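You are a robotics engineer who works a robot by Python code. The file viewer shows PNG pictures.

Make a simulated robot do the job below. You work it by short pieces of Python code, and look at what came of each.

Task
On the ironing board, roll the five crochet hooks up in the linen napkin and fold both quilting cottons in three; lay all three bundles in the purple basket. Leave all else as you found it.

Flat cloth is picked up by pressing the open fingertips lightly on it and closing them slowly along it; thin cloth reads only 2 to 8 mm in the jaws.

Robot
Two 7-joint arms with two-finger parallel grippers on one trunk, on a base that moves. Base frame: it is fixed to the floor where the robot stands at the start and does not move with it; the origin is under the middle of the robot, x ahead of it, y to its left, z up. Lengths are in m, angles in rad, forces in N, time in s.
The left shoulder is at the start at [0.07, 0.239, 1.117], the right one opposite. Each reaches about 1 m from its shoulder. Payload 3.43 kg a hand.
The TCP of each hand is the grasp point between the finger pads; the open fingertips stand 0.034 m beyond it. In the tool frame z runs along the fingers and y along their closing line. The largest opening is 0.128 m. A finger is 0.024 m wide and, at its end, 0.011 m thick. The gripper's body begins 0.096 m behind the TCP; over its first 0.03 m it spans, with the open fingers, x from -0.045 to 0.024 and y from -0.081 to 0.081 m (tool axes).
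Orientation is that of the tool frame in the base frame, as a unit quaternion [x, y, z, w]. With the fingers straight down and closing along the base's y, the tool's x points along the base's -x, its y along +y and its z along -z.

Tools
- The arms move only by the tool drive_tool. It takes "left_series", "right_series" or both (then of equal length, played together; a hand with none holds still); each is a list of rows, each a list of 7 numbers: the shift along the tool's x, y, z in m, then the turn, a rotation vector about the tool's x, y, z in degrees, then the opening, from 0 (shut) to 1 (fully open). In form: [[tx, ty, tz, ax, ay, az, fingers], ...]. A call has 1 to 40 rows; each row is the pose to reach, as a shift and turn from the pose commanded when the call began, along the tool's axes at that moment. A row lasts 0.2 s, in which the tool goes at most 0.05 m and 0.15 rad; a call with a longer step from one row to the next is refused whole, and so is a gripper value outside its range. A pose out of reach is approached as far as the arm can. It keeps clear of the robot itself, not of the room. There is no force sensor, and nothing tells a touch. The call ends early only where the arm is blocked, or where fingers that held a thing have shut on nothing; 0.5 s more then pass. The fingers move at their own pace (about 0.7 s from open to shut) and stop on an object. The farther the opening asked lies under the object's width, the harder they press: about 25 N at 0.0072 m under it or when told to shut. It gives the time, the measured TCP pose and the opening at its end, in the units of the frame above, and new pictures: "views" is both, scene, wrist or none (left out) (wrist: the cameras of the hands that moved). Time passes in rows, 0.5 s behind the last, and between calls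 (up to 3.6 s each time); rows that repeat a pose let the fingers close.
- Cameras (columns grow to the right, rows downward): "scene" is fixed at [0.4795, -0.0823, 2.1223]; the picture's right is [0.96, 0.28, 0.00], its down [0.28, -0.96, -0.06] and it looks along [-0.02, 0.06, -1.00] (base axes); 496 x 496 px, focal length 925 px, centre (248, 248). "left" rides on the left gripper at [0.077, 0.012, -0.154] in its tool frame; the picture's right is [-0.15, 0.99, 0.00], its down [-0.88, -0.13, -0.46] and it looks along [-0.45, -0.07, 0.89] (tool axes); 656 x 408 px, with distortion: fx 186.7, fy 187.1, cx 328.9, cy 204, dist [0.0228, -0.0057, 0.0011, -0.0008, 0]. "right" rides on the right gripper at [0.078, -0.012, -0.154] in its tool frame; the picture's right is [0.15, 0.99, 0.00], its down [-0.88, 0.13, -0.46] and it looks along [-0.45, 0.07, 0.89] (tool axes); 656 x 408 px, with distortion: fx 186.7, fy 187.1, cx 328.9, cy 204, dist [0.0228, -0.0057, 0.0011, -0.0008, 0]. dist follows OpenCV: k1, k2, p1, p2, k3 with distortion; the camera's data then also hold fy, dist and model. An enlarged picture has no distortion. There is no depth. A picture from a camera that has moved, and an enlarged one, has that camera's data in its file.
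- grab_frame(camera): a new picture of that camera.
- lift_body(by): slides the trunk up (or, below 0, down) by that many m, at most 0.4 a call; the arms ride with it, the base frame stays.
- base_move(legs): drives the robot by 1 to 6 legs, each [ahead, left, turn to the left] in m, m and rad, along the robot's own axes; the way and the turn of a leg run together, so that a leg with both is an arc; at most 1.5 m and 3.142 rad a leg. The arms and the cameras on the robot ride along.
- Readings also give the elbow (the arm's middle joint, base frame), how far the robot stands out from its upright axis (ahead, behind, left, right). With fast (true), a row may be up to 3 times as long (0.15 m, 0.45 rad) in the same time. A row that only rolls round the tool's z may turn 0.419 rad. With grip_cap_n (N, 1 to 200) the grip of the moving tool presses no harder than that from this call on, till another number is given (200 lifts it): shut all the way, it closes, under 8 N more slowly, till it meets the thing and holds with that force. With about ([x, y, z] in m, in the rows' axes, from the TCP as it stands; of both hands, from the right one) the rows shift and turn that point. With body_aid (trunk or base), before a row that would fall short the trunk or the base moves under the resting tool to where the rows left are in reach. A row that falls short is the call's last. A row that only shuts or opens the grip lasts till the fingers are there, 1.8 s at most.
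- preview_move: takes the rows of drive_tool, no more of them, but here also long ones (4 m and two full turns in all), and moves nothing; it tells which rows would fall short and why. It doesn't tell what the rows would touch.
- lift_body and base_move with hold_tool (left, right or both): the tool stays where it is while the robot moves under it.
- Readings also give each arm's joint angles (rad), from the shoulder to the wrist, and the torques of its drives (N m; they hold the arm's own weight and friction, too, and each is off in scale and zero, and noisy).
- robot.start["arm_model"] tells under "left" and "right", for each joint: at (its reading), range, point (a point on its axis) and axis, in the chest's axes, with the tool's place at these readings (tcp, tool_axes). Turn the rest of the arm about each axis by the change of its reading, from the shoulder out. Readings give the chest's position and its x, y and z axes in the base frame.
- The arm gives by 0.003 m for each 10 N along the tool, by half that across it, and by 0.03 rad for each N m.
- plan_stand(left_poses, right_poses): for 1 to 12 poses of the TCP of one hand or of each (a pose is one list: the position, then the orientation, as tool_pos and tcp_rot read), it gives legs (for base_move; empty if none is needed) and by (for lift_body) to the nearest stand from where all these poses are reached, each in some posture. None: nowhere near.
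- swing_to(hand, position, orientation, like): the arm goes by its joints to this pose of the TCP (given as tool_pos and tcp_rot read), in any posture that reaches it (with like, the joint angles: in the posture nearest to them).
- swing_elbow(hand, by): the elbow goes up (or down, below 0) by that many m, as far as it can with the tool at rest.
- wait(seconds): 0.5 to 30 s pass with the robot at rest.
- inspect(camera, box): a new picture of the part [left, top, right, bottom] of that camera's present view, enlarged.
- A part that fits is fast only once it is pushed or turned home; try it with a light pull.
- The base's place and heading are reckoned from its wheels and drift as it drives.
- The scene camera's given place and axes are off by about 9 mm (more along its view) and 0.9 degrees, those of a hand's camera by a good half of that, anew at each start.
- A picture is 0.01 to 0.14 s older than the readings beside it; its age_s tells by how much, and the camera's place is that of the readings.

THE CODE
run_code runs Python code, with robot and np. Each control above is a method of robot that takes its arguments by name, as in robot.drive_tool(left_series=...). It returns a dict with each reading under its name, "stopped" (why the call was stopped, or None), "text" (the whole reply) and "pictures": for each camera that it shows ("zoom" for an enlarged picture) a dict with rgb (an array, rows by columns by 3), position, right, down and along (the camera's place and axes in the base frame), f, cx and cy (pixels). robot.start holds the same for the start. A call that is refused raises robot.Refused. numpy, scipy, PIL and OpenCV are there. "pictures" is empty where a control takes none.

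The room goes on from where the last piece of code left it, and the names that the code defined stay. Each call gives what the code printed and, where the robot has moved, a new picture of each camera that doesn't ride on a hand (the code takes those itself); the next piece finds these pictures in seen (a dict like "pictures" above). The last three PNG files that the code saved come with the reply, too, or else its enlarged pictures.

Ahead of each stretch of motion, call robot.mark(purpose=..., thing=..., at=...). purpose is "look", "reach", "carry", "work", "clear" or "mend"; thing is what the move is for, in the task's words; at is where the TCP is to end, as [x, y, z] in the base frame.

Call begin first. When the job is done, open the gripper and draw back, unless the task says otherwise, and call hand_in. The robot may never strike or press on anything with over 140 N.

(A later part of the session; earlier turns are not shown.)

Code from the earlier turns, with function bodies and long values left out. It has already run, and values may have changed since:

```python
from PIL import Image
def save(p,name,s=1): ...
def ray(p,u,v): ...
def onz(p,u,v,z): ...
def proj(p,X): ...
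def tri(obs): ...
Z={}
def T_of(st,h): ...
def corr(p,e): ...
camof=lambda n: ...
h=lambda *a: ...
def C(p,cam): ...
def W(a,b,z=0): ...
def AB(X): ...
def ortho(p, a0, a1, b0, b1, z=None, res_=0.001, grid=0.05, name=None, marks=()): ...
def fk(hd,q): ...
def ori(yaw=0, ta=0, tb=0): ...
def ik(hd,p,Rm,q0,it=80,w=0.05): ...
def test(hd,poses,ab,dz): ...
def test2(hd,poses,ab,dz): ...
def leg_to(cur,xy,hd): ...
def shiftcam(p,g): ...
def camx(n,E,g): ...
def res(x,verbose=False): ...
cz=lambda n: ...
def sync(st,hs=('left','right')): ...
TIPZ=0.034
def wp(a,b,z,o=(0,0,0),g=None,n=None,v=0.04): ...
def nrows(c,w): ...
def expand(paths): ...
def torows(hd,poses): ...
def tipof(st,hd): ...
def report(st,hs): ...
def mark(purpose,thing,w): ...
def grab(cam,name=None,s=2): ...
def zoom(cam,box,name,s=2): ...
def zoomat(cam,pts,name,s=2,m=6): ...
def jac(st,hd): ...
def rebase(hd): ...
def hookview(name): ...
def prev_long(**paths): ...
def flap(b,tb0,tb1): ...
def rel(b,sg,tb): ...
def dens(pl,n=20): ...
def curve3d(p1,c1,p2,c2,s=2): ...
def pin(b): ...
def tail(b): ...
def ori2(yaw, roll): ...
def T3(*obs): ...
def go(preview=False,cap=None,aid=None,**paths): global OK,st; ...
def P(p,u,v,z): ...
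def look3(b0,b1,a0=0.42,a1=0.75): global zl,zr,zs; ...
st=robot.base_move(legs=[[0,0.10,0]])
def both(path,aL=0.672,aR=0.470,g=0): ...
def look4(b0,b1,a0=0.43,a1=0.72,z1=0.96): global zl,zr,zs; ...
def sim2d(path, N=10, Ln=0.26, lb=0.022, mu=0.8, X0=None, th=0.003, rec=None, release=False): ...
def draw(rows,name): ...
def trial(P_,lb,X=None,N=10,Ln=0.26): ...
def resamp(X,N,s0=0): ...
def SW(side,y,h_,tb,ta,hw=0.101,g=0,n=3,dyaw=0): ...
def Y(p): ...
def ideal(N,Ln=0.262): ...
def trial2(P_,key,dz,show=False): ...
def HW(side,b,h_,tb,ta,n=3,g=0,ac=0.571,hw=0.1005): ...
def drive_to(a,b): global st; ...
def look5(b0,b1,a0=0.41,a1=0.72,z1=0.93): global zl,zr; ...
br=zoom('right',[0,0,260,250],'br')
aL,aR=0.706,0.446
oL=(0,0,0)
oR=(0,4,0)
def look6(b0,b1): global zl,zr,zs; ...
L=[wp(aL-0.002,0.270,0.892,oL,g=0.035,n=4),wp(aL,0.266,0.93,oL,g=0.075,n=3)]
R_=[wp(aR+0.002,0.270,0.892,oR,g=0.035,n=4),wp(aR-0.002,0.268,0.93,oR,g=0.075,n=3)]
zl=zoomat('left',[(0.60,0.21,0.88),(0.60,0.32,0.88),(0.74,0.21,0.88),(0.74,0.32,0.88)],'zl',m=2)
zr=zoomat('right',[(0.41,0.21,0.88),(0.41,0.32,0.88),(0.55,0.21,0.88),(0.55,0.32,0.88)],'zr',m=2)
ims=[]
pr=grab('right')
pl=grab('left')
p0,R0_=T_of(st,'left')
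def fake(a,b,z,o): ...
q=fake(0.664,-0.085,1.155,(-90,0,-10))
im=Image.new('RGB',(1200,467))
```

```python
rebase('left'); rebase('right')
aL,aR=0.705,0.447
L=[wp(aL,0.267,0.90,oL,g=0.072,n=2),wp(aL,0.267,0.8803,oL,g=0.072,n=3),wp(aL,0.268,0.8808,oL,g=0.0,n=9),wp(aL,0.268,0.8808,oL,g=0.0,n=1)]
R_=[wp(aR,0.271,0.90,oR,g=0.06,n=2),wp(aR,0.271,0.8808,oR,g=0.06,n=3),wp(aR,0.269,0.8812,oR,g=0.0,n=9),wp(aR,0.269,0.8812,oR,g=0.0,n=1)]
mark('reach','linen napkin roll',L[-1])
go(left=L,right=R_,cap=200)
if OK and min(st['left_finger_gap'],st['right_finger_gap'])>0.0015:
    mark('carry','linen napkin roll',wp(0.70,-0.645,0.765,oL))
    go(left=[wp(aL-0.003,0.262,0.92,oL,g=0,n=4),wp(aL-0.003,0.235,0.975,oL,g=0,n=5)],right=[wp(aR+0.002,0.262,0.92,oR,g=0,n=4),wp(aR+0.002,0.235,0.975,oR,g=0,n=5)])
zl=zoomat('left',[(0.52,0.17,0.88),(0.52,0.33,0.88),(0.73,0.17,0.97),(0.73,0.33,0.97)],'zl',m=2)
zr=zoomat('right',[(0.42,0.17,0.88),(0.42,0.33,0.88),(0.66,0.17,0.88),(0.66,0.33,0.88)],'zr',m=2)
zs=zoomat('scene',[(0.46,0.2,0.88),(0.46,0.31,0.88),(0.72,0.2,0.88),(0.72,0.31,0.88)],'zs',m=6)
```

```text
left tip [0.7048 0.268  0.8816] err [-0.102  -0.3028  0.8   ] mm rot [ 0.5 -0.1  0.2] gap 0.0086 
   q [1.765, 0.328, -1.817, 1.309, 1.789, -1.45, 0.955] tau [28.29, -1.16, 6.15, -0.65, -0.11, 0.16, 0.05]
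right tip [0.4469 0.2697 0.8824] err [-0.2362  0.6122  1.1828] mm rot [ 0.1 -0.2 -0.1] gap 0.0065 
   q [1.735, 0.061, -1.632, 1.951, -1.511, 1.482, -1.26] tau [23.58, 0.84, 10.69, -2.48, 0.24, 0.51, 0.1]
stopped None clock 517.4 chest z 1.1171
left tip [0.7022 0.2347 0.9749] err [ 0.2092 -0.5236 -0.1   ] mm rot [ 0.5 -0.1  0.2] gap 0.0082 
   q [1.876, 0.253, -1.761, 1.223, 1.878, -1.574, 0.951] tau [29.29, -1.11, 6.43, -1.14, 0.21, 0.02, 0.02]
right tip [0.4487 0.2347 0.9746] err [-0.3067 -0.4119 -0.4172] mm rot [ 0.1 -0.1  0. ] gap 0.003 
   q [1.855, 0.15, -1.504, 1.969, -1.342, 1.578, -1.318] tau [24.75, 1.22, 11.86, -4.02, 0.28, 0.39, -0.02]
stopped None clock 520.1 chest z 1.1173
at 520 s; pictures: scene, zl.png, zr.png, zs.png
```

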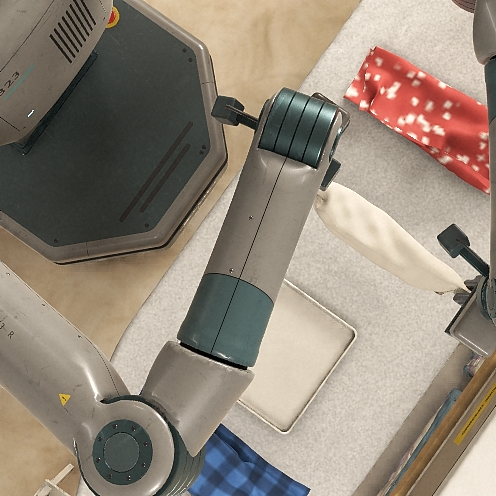

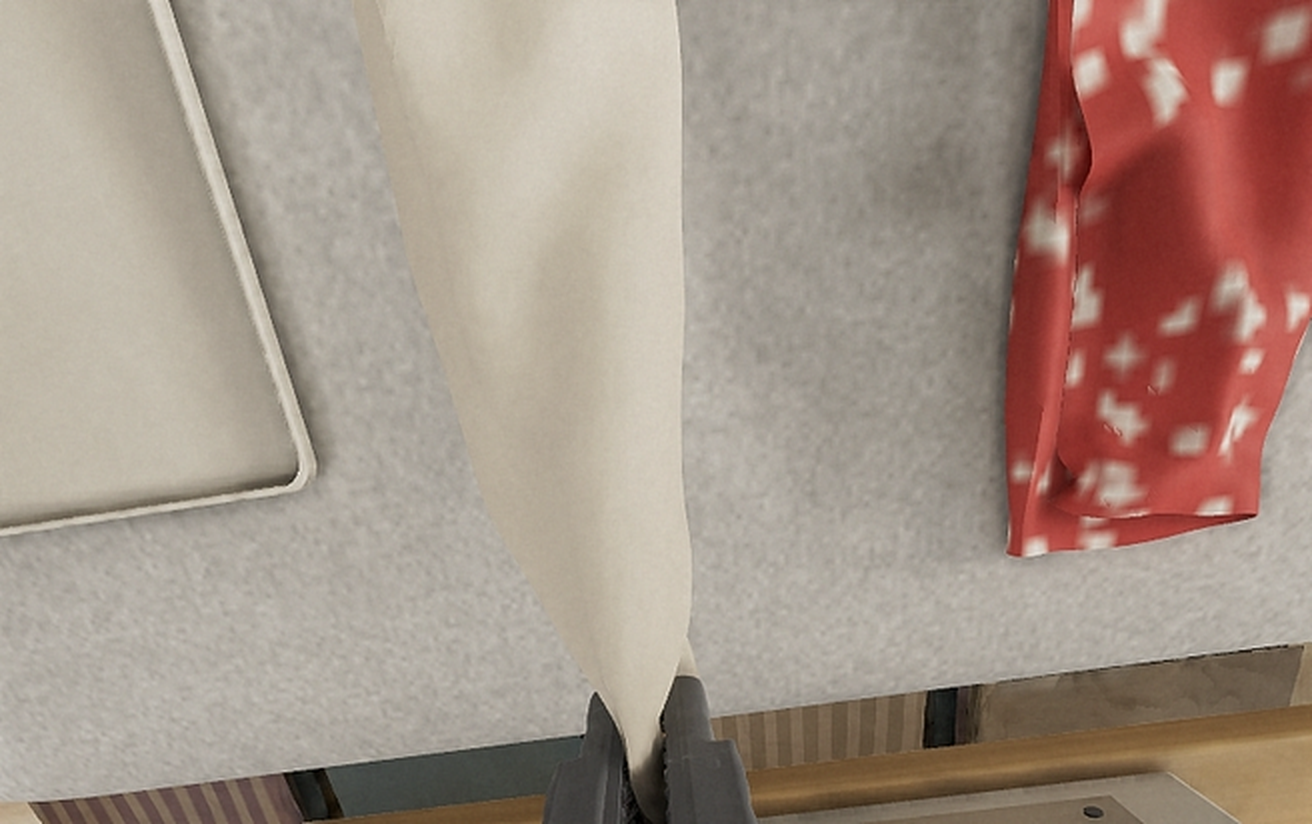

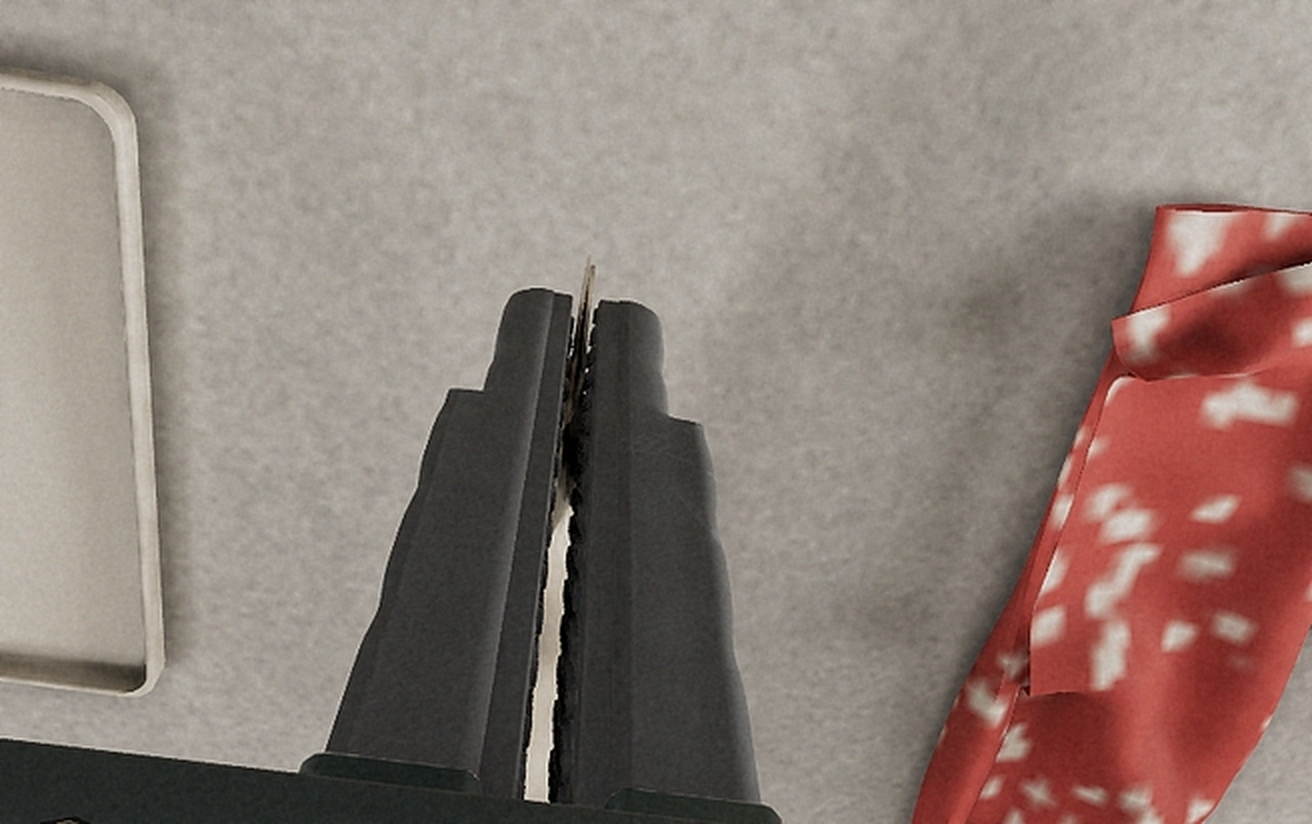

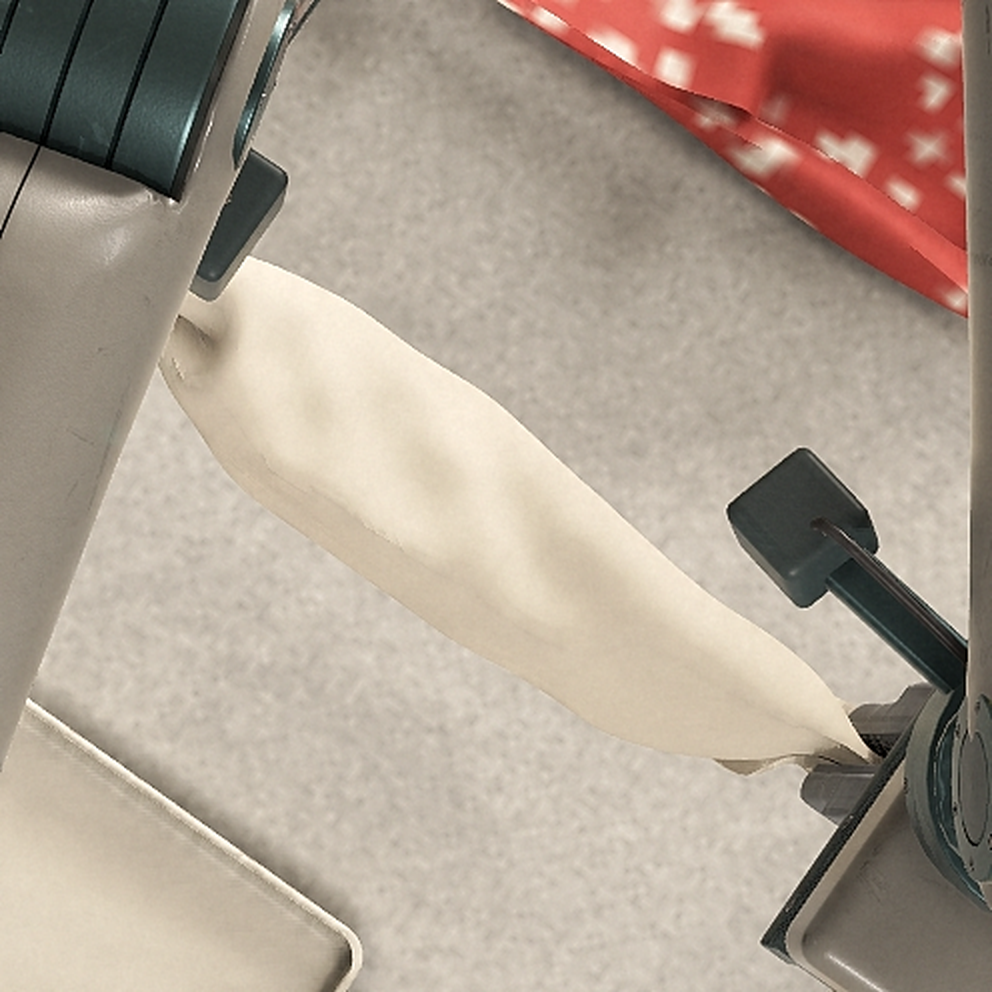

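```python
pl=zoom('left',[140,110,400,275],'zl'); p0,R0_=T_of(st,'left')
q=fake(0.6638,-0.0837,1.1548,(-90,0,-10))
pL=C(Z['L'],'left')
print('label',T3((q,677,792),(pL,52,178)))
print('basket corner check',T3((q,643,655),(br,445,222)))
for uv in [(150,530),(640,530),(630,824),(0,824)]: print(P(q,*uv,0.0))
zl=zoom('left',[0,60,200,260],'zl'); zr=zoom('right',[0,0,260,200],'zr')
```

```text
label (array([-0.1676, -1.7317,  0.056 ]), [0.007, 0.007])
basket corner check (array([ 0.3781, -0.4721,  0.833 ]), [0.0045, 0.0045])
[-0.8933 -0.8703  0.    ]
[-0.0211 -1.0163  0.    ]
[-0.368 -1.923  0.   ]
[-1.837  -1.6555  0.    ]
at 520 s; pictures: zl.png, zr.png
```

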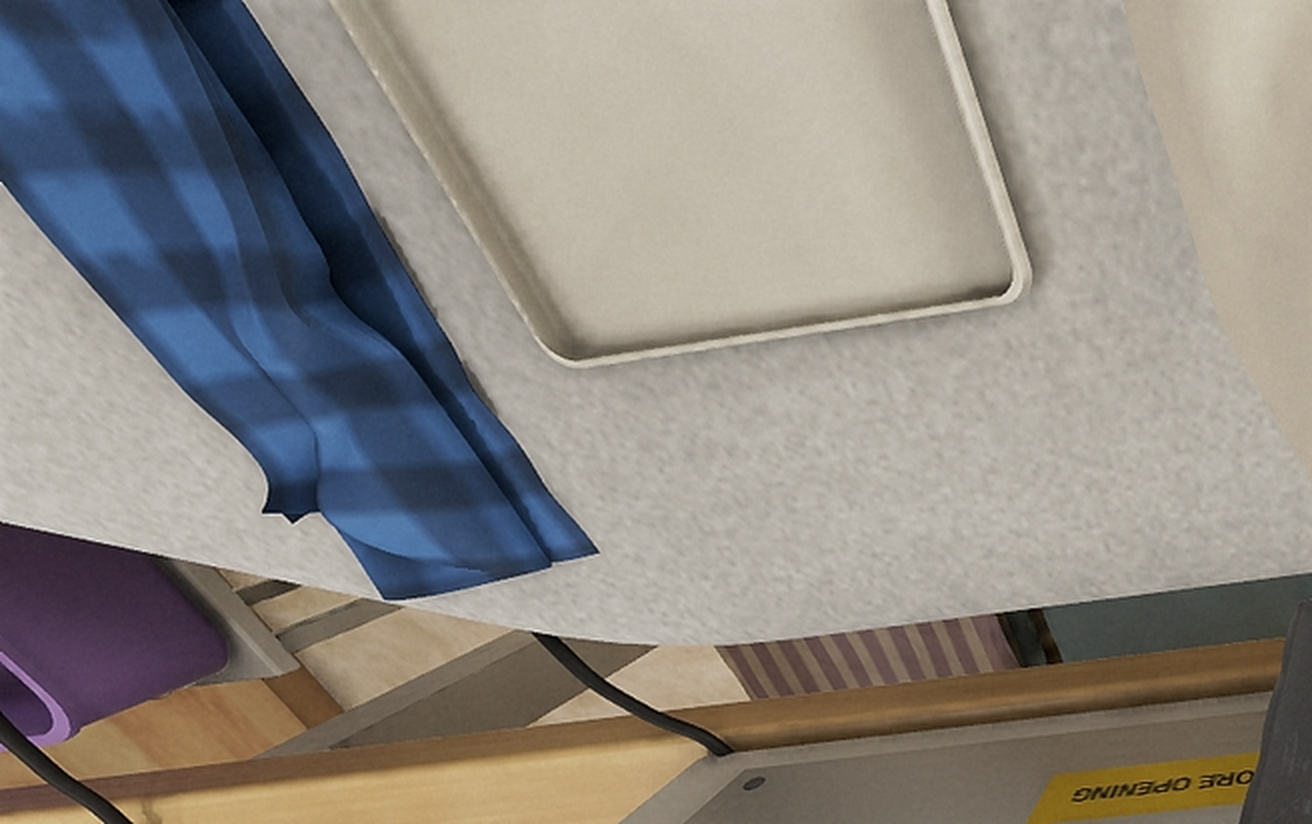

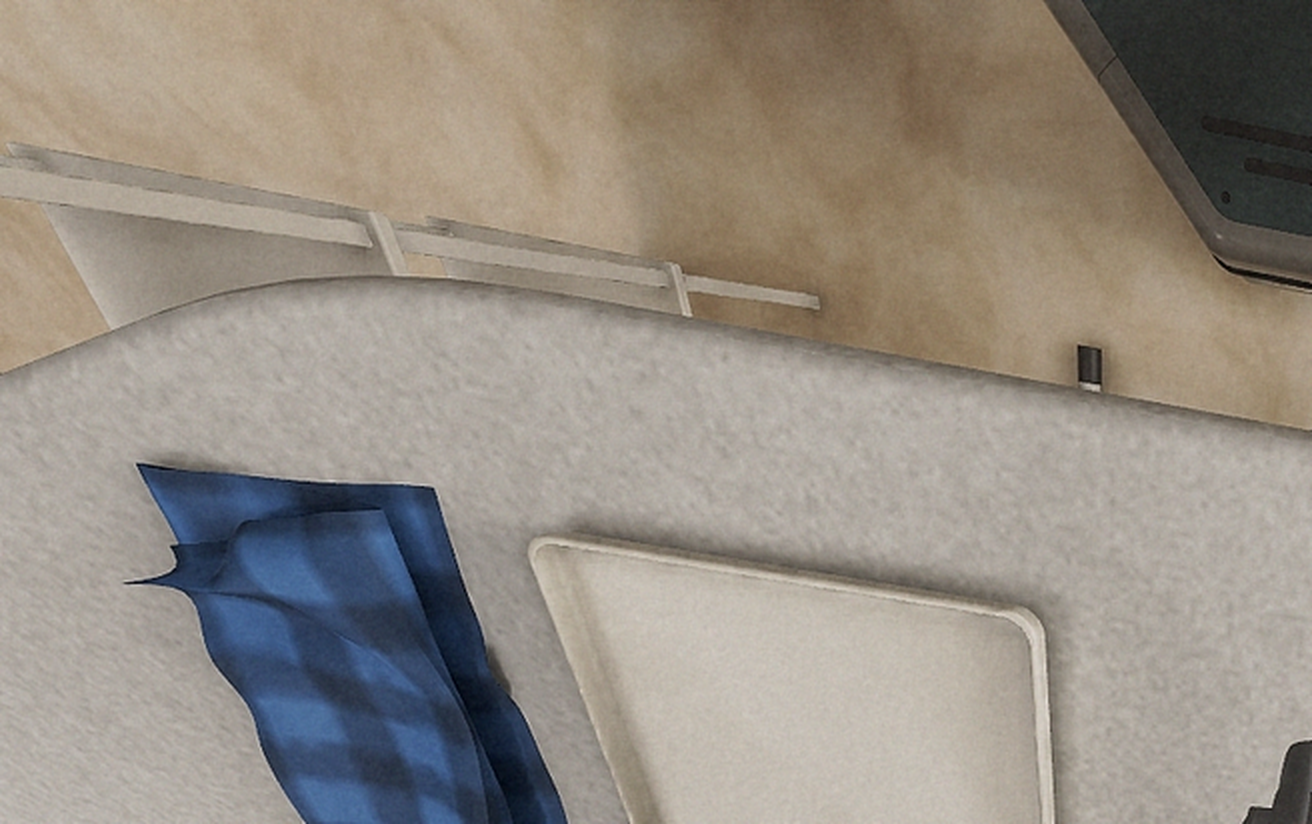

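```python
print(st['clock'],tipof(st,'left'),tipof(st,'right'),st['left_finger_gap'],st['right_finger_gap'])
mark('carry','linen napkin roll',wp(0.70,-0.645,0.765,oL))
drive_to(0.0,-0.66)
pl=grab('left','L2'); pr=grab('right','R2')
```

```text
520.1 [0.7022 0.2347 0.9749] [0.4487 0.2347 0.9746] 0.0082 0.003
[ 0.007 -0.836  0.005] None [ 0.     -0.6364  0.    ] -0.373 [ 0.7027 -0.5822  0.975 ] [ 0.4488 -0.5787  0.9751] 0.0082 0.003 524.9
at 525 s; pictures: scene, L2.png, R2.png
```

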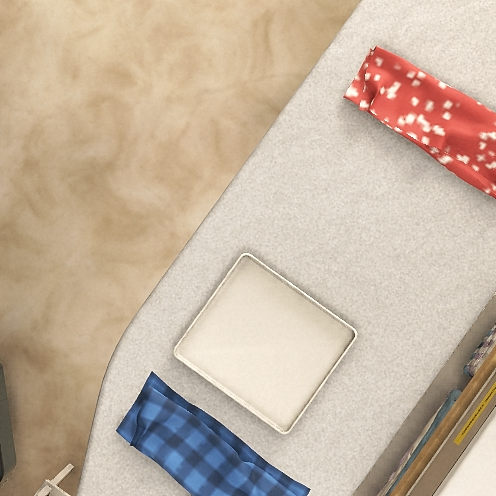

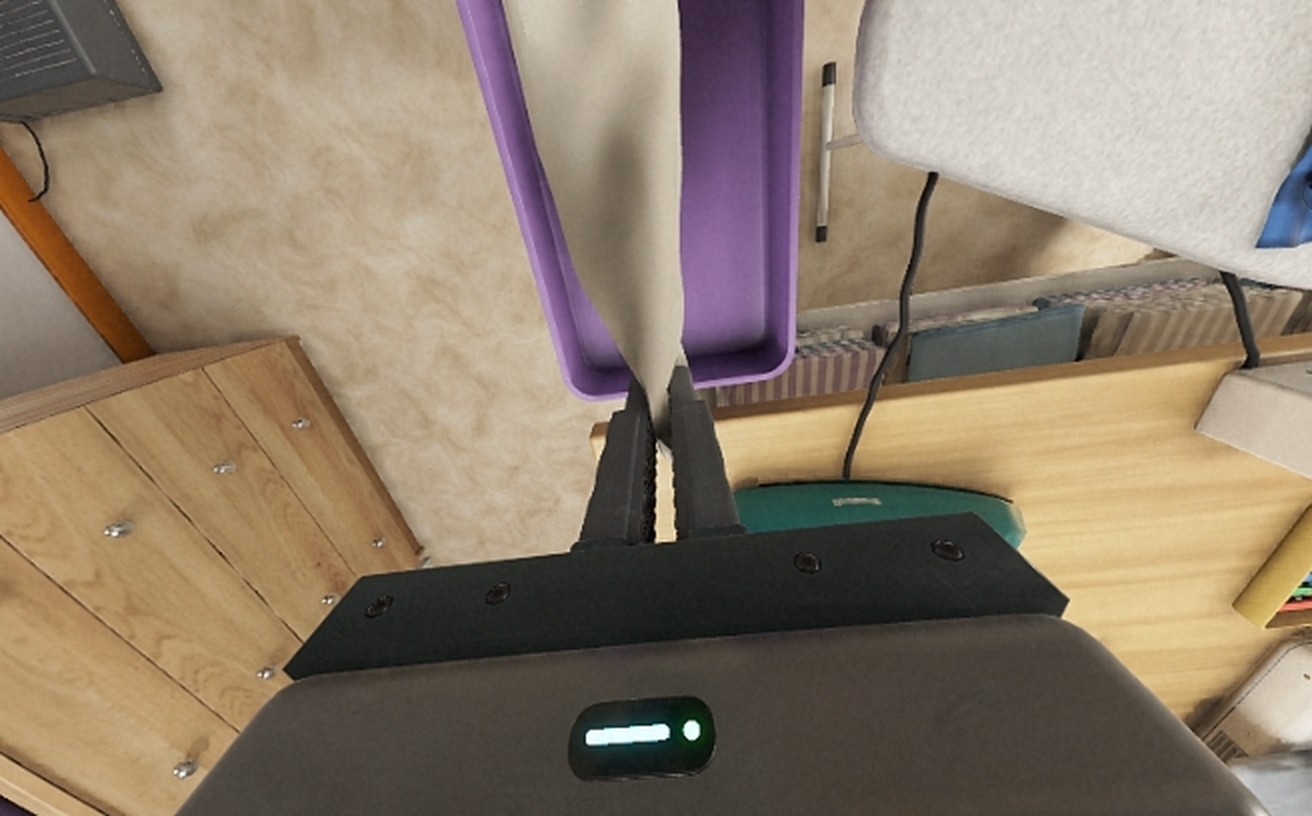

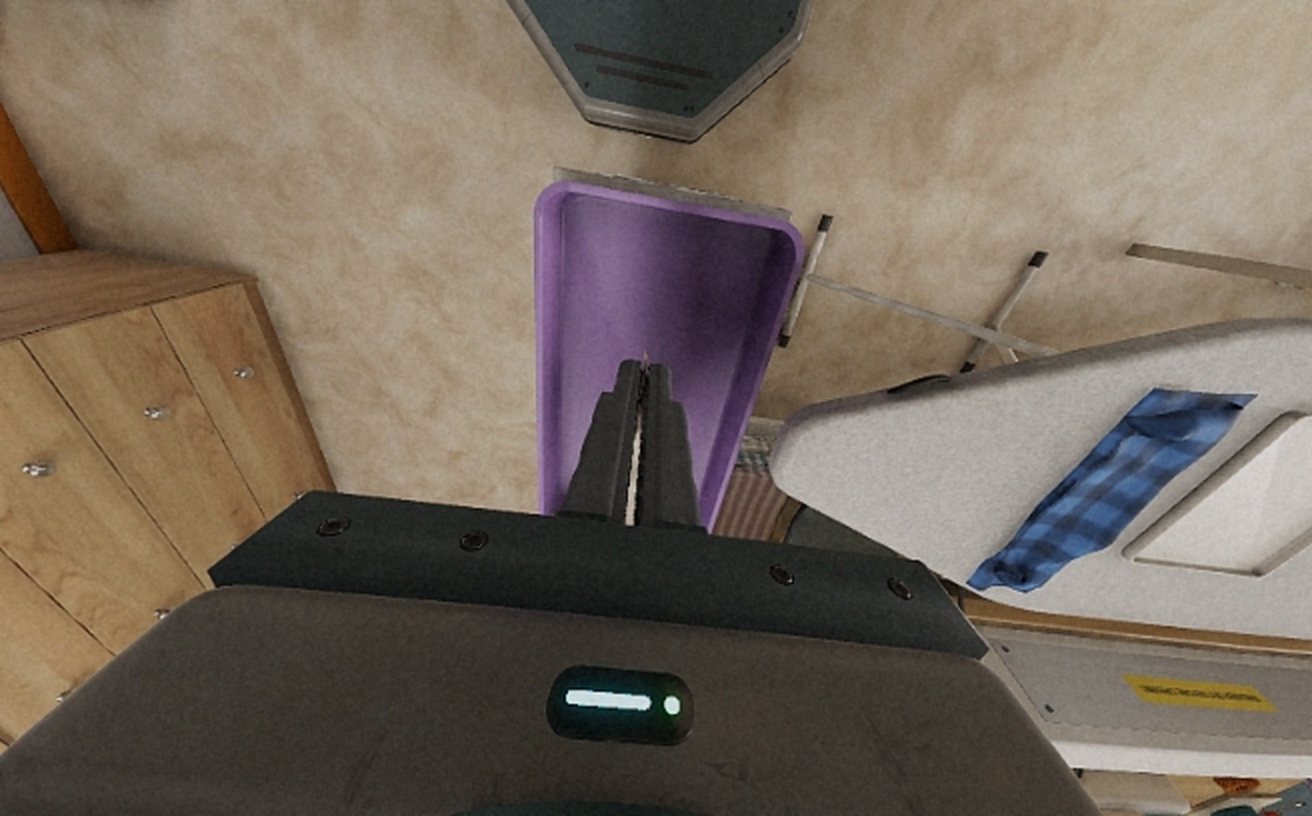

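```python
k1l=zoom('left',[265,120,415,215],'k1l'); k1r=zoom('right',[255,70,415,170],'k1r')
for z in (0.82,):
    print('rim',P(pr,537,215,z),P(pr,803,255,z),P(pr,670,197,z),P(pl,565,380,z),P(pl,795,350,z),P(pl,740,385,z),P(pl,460,10,z),P(pl,803,10,z))
```

```text
rim [ 0.3934 -0.6775  0.82  ] [ 0.3919 -0.4578  0.82  ] [ 0.3659 -0.5745  0.82  ] [ 0.7483 -0.6848  0.82  ] [ 0.7528 -0.462   0.82  ] [ 0.7807 -0.5152  0.82  ] [ 0.4849 -0.681   0.82  ] [ 0.5195 -0.4599  0.82  ]
at 525 s; pictures: k1l.png, k1r.png
```

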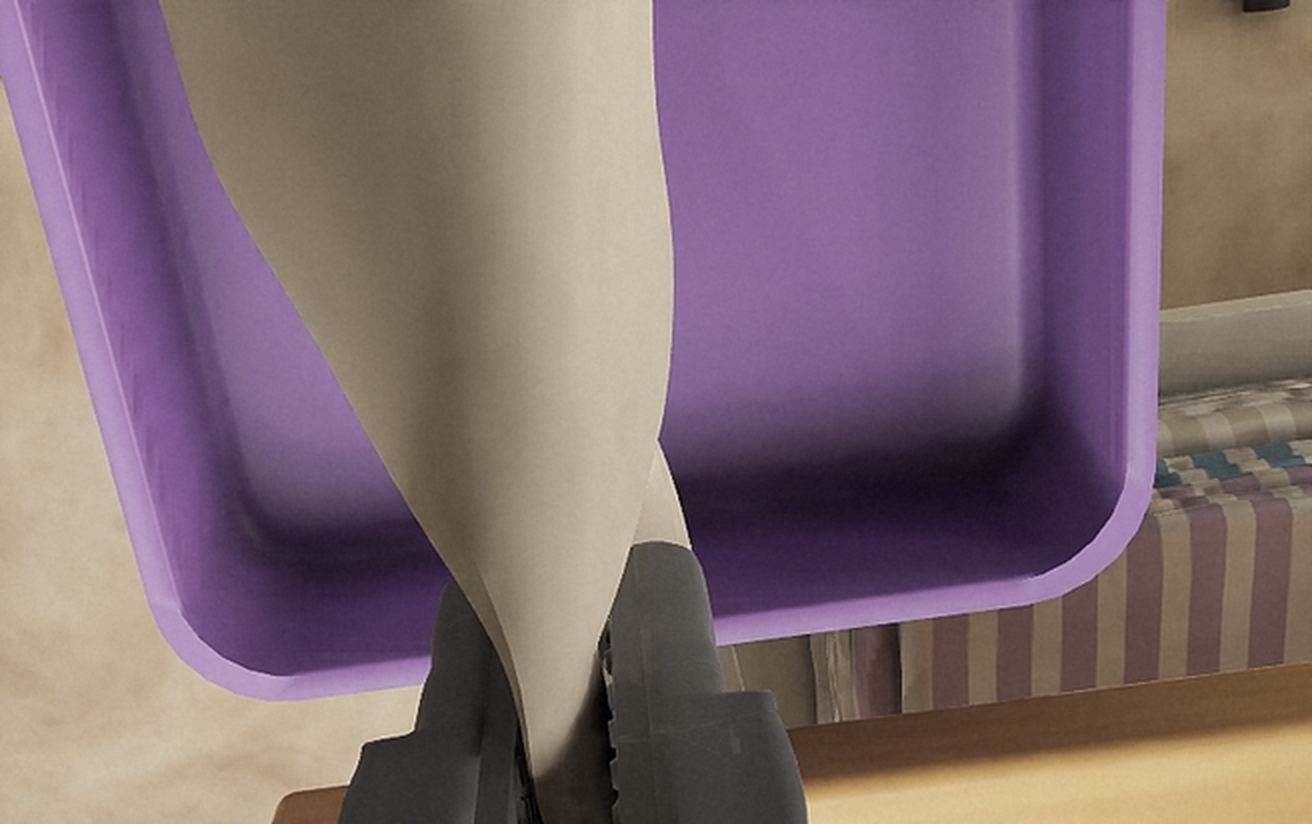

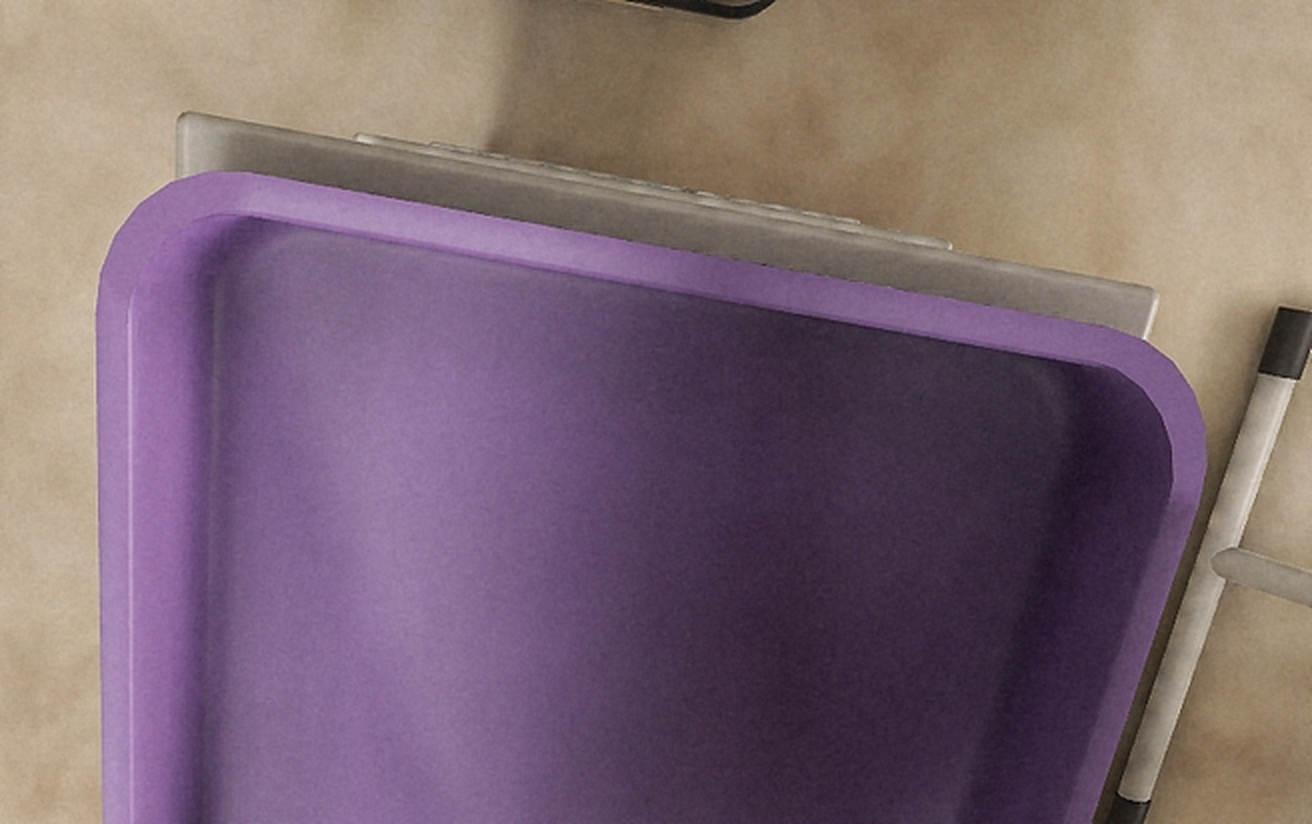

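```python
aL,aR=0.702,0.4485
go(left=[wp(aL,-0.615,0.93,oL,g=0,n=3),wp(aL,-0.628,0.858,oL,g=0,n=4)],right=[wp(aR,-0.611,0.93,oR,g=0,n=3),wp(aR,-0.624,0.858,oR,g=0,n=4)])
k2l=zoom('left',[255,90,495,240],'k2l'); k2r=zoom('right',[240,50,480,200],'k2r')
```

```text
left tip [ 0.7016 -0.6283  0.858 ] err [-0.4322 -0.4694  0.    ] mm rot [ 0.2 -0.2 -0.1] gap 0.0082 
   q [1.723, 0.178, -1.813, 1.225, 1.78, -1.422, 1.028] tau [29.19, 0.35, 6.2, -0.46, -0.04, 0.06, -0.04]
right tip [ 0.4481 -0.6248  0.8581] err [-0.2863 -0.7767  0.0828] mm rot [0.  0.2 0.1] gap 0.003 
   q [1.677, 0.246, -1.648, 2.115, -1.578, 1.494, -1.292] tau [25.02, -0.43, 11.74, -1.97, 0.17, 0.2, 0.1]
stopped None clock 527.5 chest z 1.1171
at 528 s; pictures: scene, k2l.png, k2r.png
```

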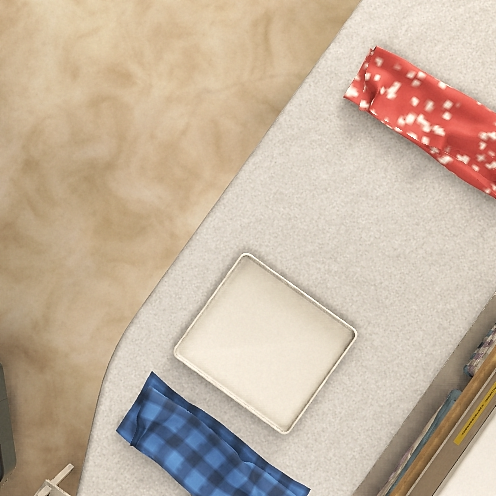

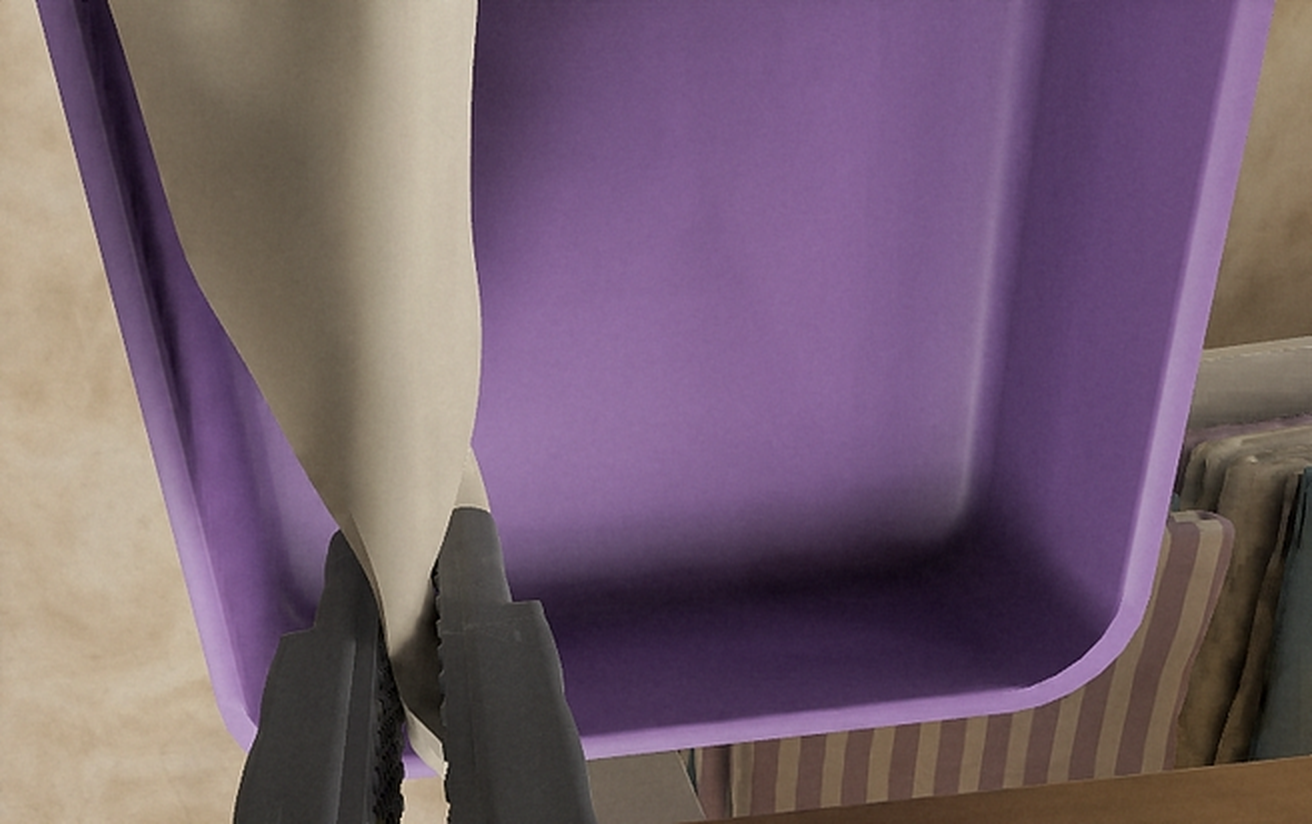

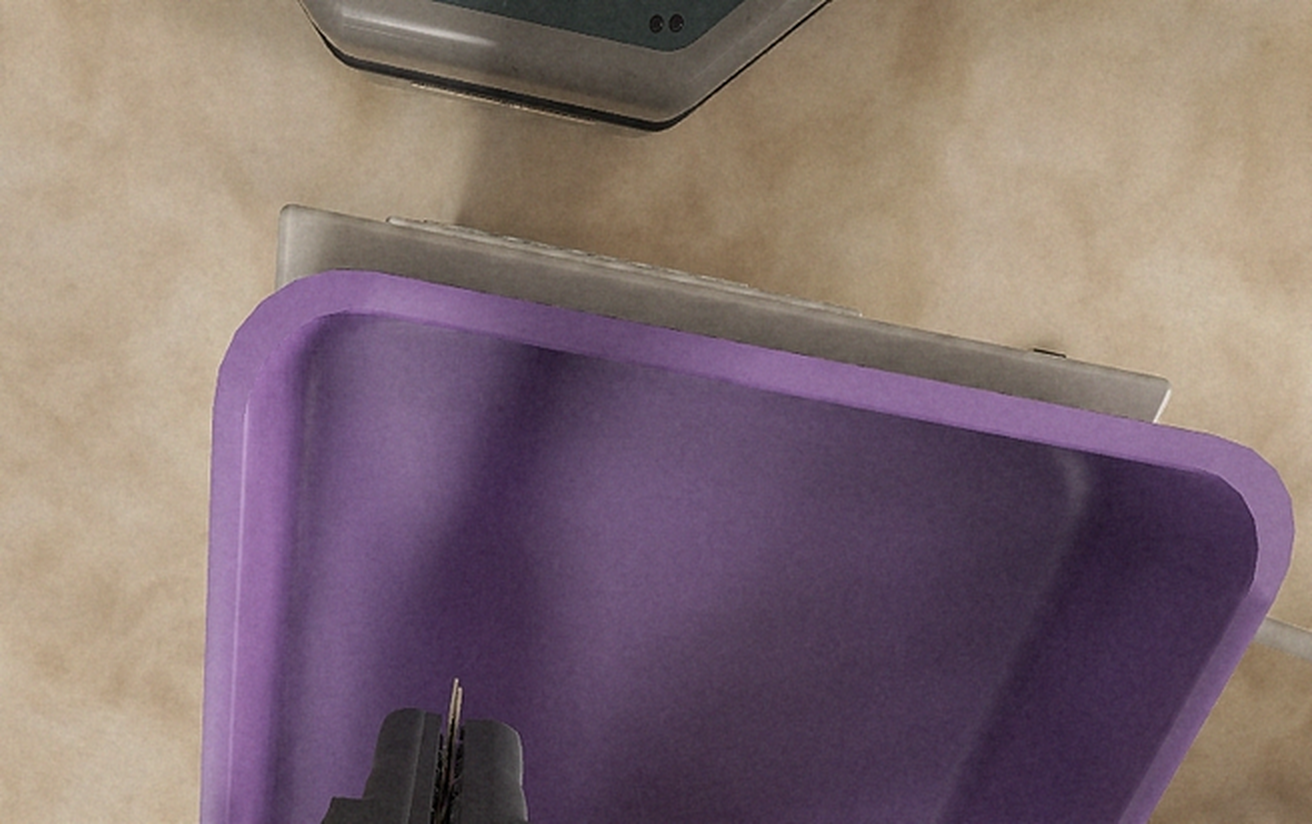

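```python
print('shelf NL',T3((k1r,1160,290),(k2r,1171,381)),T3((k1r,1160,290),(k2r,1171,381),(br,590,208)))
print('shelf NR',T3((k1r,179,112),(k2r,283,205)),T3((k1r,179,112),(k2r,283,205),(br,127,122)))
print('rim NL',T3((k1r,1172,480),(k2r,1257,560)),'FL',T3((k1l,1030,578),(k2l,1030,688)))
print('floor NL',T3((k1r,1045,395),(k2r,1072,470)),'FL',T3((k1l,1005,420),(k2l,952,525)))
for z in (0.74,0.75,0.76):
    print(z,P(k1r,1050,450,z),P(k2r,1065,520,z),P(k1l,1020,200,z),P(k2l,995,200,z),'| right',P(k1r,215,500,z),P(k2r,298,500,z))
```

```text
shelf NL (array([ 0.3629, -0.4551,  0.752 ]), [0.0001, 0.0001]) (array([ 0.3629, -0.4553,  0.7523]), [0.0001, 0.0001, 0.0])
shelf NR (array([ 0.3597, -0.6804,  0.7539]), [0.0001, 0.0001]) (array([ 0.3602, -0.6796,  0.7577]), [0.0007, 0.0005, 0.0011])
rim NL (array([ 0.3923, -0.4641,  0.8231]), [0.0018, 0.0018]) FL (array([ 0.7659, -0.4921,  0.8329]), [0.0011, 0.0011])
floor NL (array([ 0.3862, -0.4795,  0.7685]), [0.0006, 0.0006]) FL (array([ 0.752 , -0.4813,  0.7676]), [0.0008, 0.0008])
0.74 [ 0.4012 -0.467   0.74  ] [ 0.4017 -0.4596  0.74  ] [ 0.7061 -0.4697  0.74  ] [ 0.6693 -0.4642  0.74  ] | right [ 0.443  -0.6748  0.74  ] [ 0.4305 -0.6748  0.74  ]
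0.75 [ 0.4001 -0.4698  0.75  ] [ 0.4002 -0.4653  0.75  ] [ 0.7041 -0.4722  0.75  ] [ 0.6676 -0.4693  0.75  ] | right [ 0.4409 -0.6726  0.75  ] [ 0.428  -0.6733  0.75  ]
0.76 [ 0.399  -0.4726  0.76  ] [ 0.3987 -0.4709  0.76  ] [ 0.7021 -0.4746  0.76  ] [ 0.666  -0.4744  0.76  ] | right [ 0.4388 -0.6704  0.76  ] [ 0.4255 -0.6718  0.76  ]
at 528 s; pictures: none, as the robot has not moved
```

```python
pth=[(-0.631,0.812,3),(-0.627,0.790,2),(-0.622,0.773,3)]
L=[wp(aL,b-0.002,z,oL,g=0,n=n) for b,z,n in pth]; R_=[wp(aR,b+0.001,z,oR,g=0,n=n) for b,z,n in pth]
mark('carry','linen napkin roll',L[-1])
go(left=L,right=R_)
if OK:
    L=[wp(aL,-0.624,0.775,oL,g=0.036,n=4),wp(aL+0.003,-0.622,0.83,oL,g=0.042,n=3),wp(0.675,-0.585,0.97,oL,g=0.05,n=4)]
    R_=[wp(aR,-0.621,0.775,oR,g=0.034,n=4),wp(aR-0.003,-0.619,0.83,oR,g=0.042,n=3),wp(0.45,-0.585,0.97,oR,g=0.05,n=4)]
    mark('clear','linen napkin roll',L[-1])
    go(left=L,right=R_)
zl=zoomat('left',[(0.48,-0.68,0.78),(0.48,-0.46,0.78),(0.77,-0.68,0.78),(0.77,-0.46,0.78)],'zl',m=2)
zr=zoomat('right',[(0.38,-0.68,0.78),(0.38,-0.46,0.78),(0.66,-0.68,0.78),(0.66,-0.46,0.78)],'zr',m=2)
```

```text
left tip [ 0.7022 -0.6237  0.7734] err [0.2007 0.1403 0.4   ] mm rot [ 0.2 -0.2 -0.1] gap 0.0082 
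   q [1.621, 0.173, -1.873, 1.21, 1.719, -1.316, 1.026] tau [28.96, -0.06, 6.01, 0.11, 0.09, 0.1, -0.02]
right tip [ 0.448  -0.6218  0.7735] err [-0.4187 -0.8386  0.4828] mm rot [0.  0.2 0.1] gap 0.003 
   q [1.559, 0.229, -1.763, 2.093, -1.751, 1.429, -1.274] tau [24.54, -1.23, 10.98, -0.71, 0.05, 0.21, 0.06]
stopped None clock 529.7 chest z 1.1143
left tip [ 0.6752 -0.5848  0.9702] err [0.3288 0.1181 0.2   ] mm rot [ 0.1  0.1 -0.1] gap 0.0505 
   q [1.876, 0.297, -1.744, 1.356, 1.869, -1.557, 1.047] tau [27.18, 0.11, 6.47, -0.6, 0.14, 0.06, 0.03]
right tip [ 0.4496 -0.5858  0.9702] err [-0.2408 -0.8997  0.1828] mm rot [0.2 0.2 0.1] gap 0.05 
   q [1.838, 0.164, -1.499, 1.981, -1.351, 1.583, -1.335] tau [24.53, 1.03, 11.24, -3.95, 0.08, 0.24, -0.02]
stopped None clock 538.8 chest z 1.1174
at 539 s; pictures: scene, zl.png, zr.png
```

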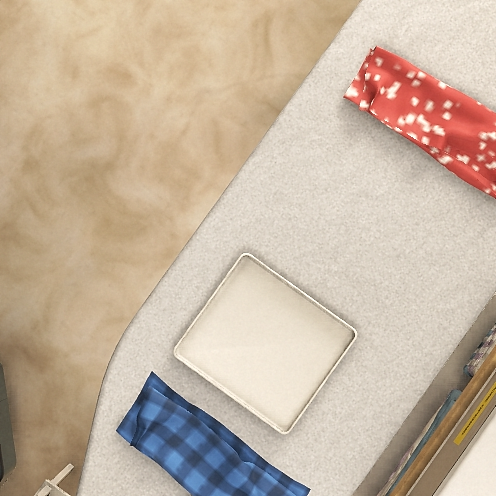

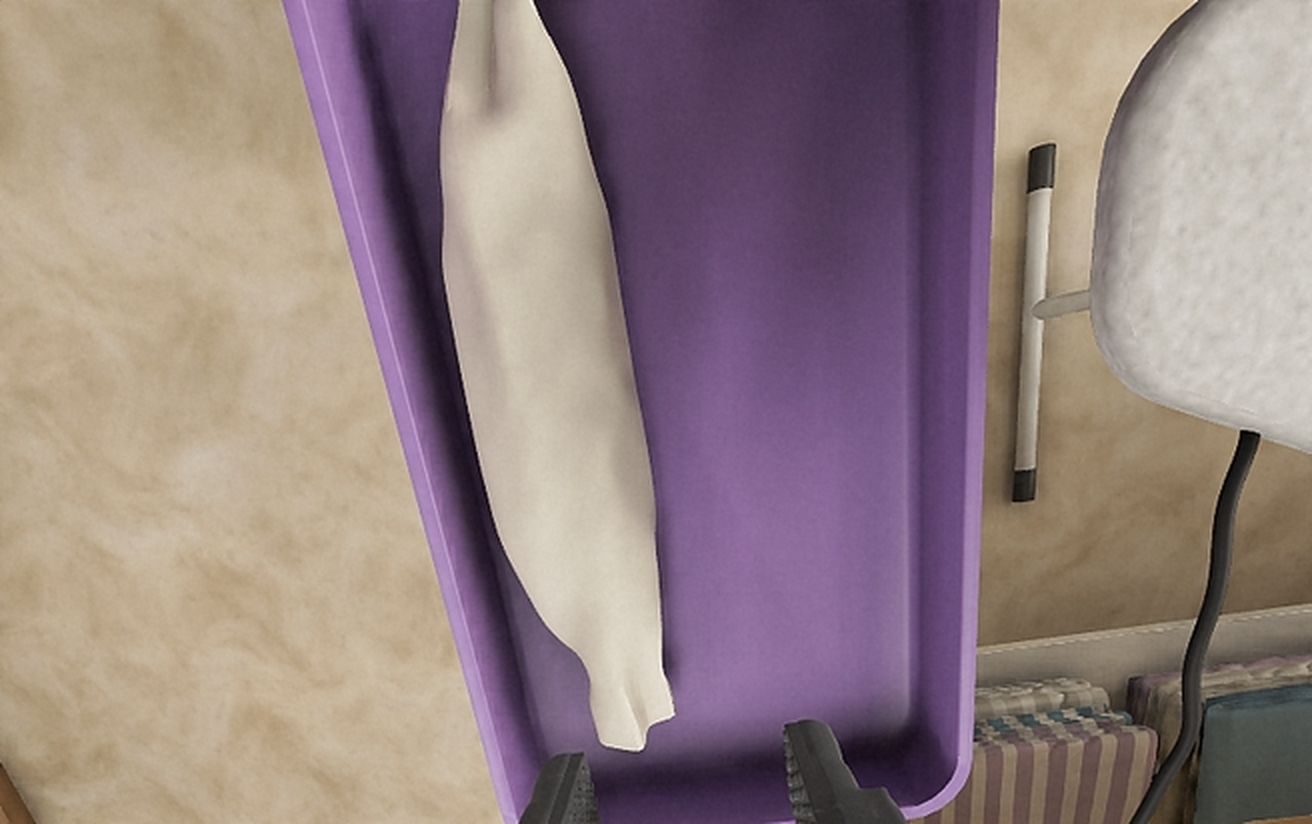

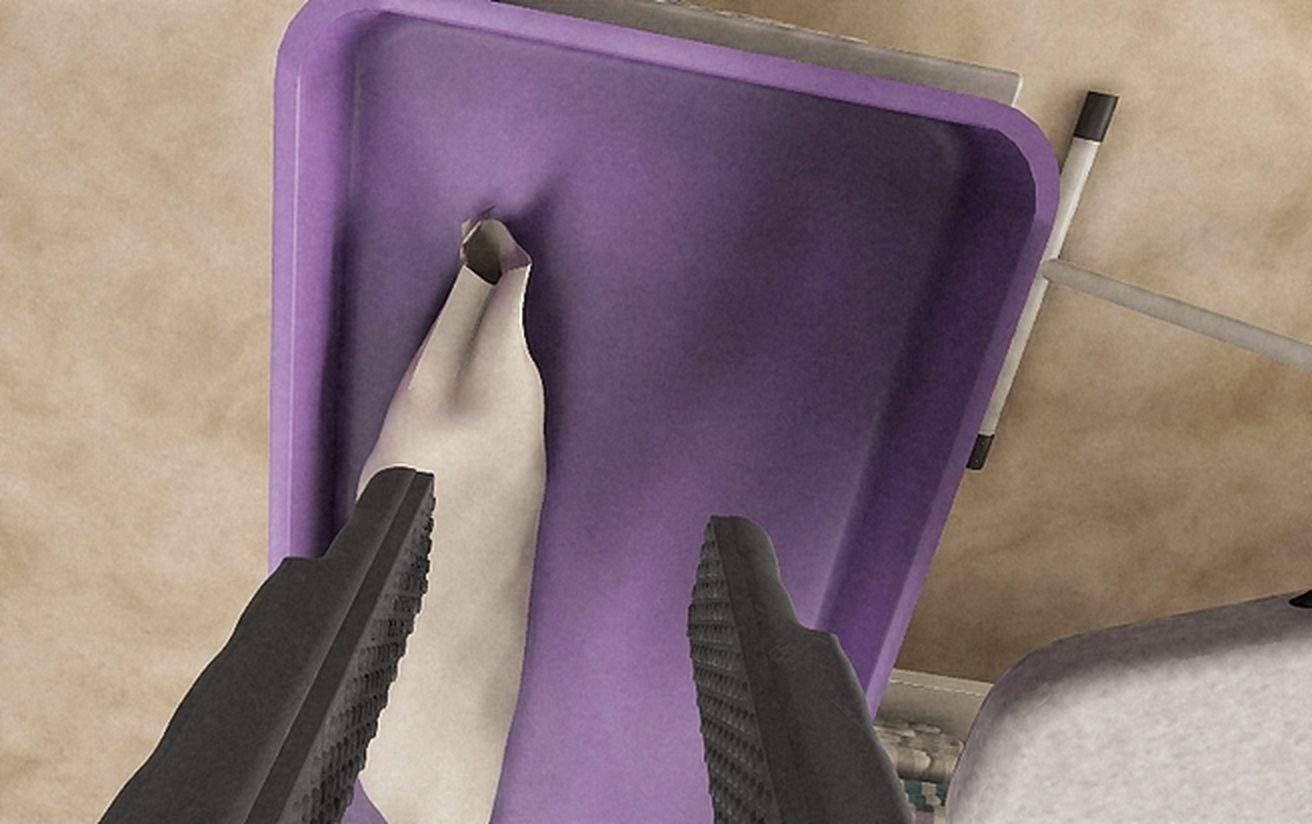

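```python
print('roll +b side',P(zl,650,470,0.775),P(zl,605,200,0.775),'-b',P(zl,470,430,0.775))
mark('reach','blue quilting cotton',wp(0.675,-0.17,0.88,oL))
drive_to(0.0,-0.222)
zl=zoomat('left',[(0.59,-0.20,0.88),(0.59,-0.07,0.88),(0.72,-0.20,0.88),(0.72,-0.07,0.88)],'zl',m=2)
zr=zoomat('right',[(0.42,-0.20,0.88),(0.42,-0.07,0.88),(0.55,-0.20,0.88),(0.55,-0.07,0.88)],'zr',m=2)
zs=zoomat('scene',[(0.45,-0.18,0.88),(0.45,-0.07,0.88),(0.66,-0.14,0.88),(0.66,-0.07,0.88)],'zs',m=4)
```

```text
roll +b side [ 0.6106 -0.5919  0.775 ] [ 0.513  -0.5931  0.775 ] -b [ 0.583  -0.6673  0.775 ]
[-0.004  0.414  0.017] None [-0.0024 -0.2246  0.    ] -0.361 [ 0.6719 -0.1633  0.97  ] [ 0.4468 -0.168   0.9707] 0.0505 0.05 541.5
at 541 s; pictures: scene, zl.png, zr.png, zs.png
```

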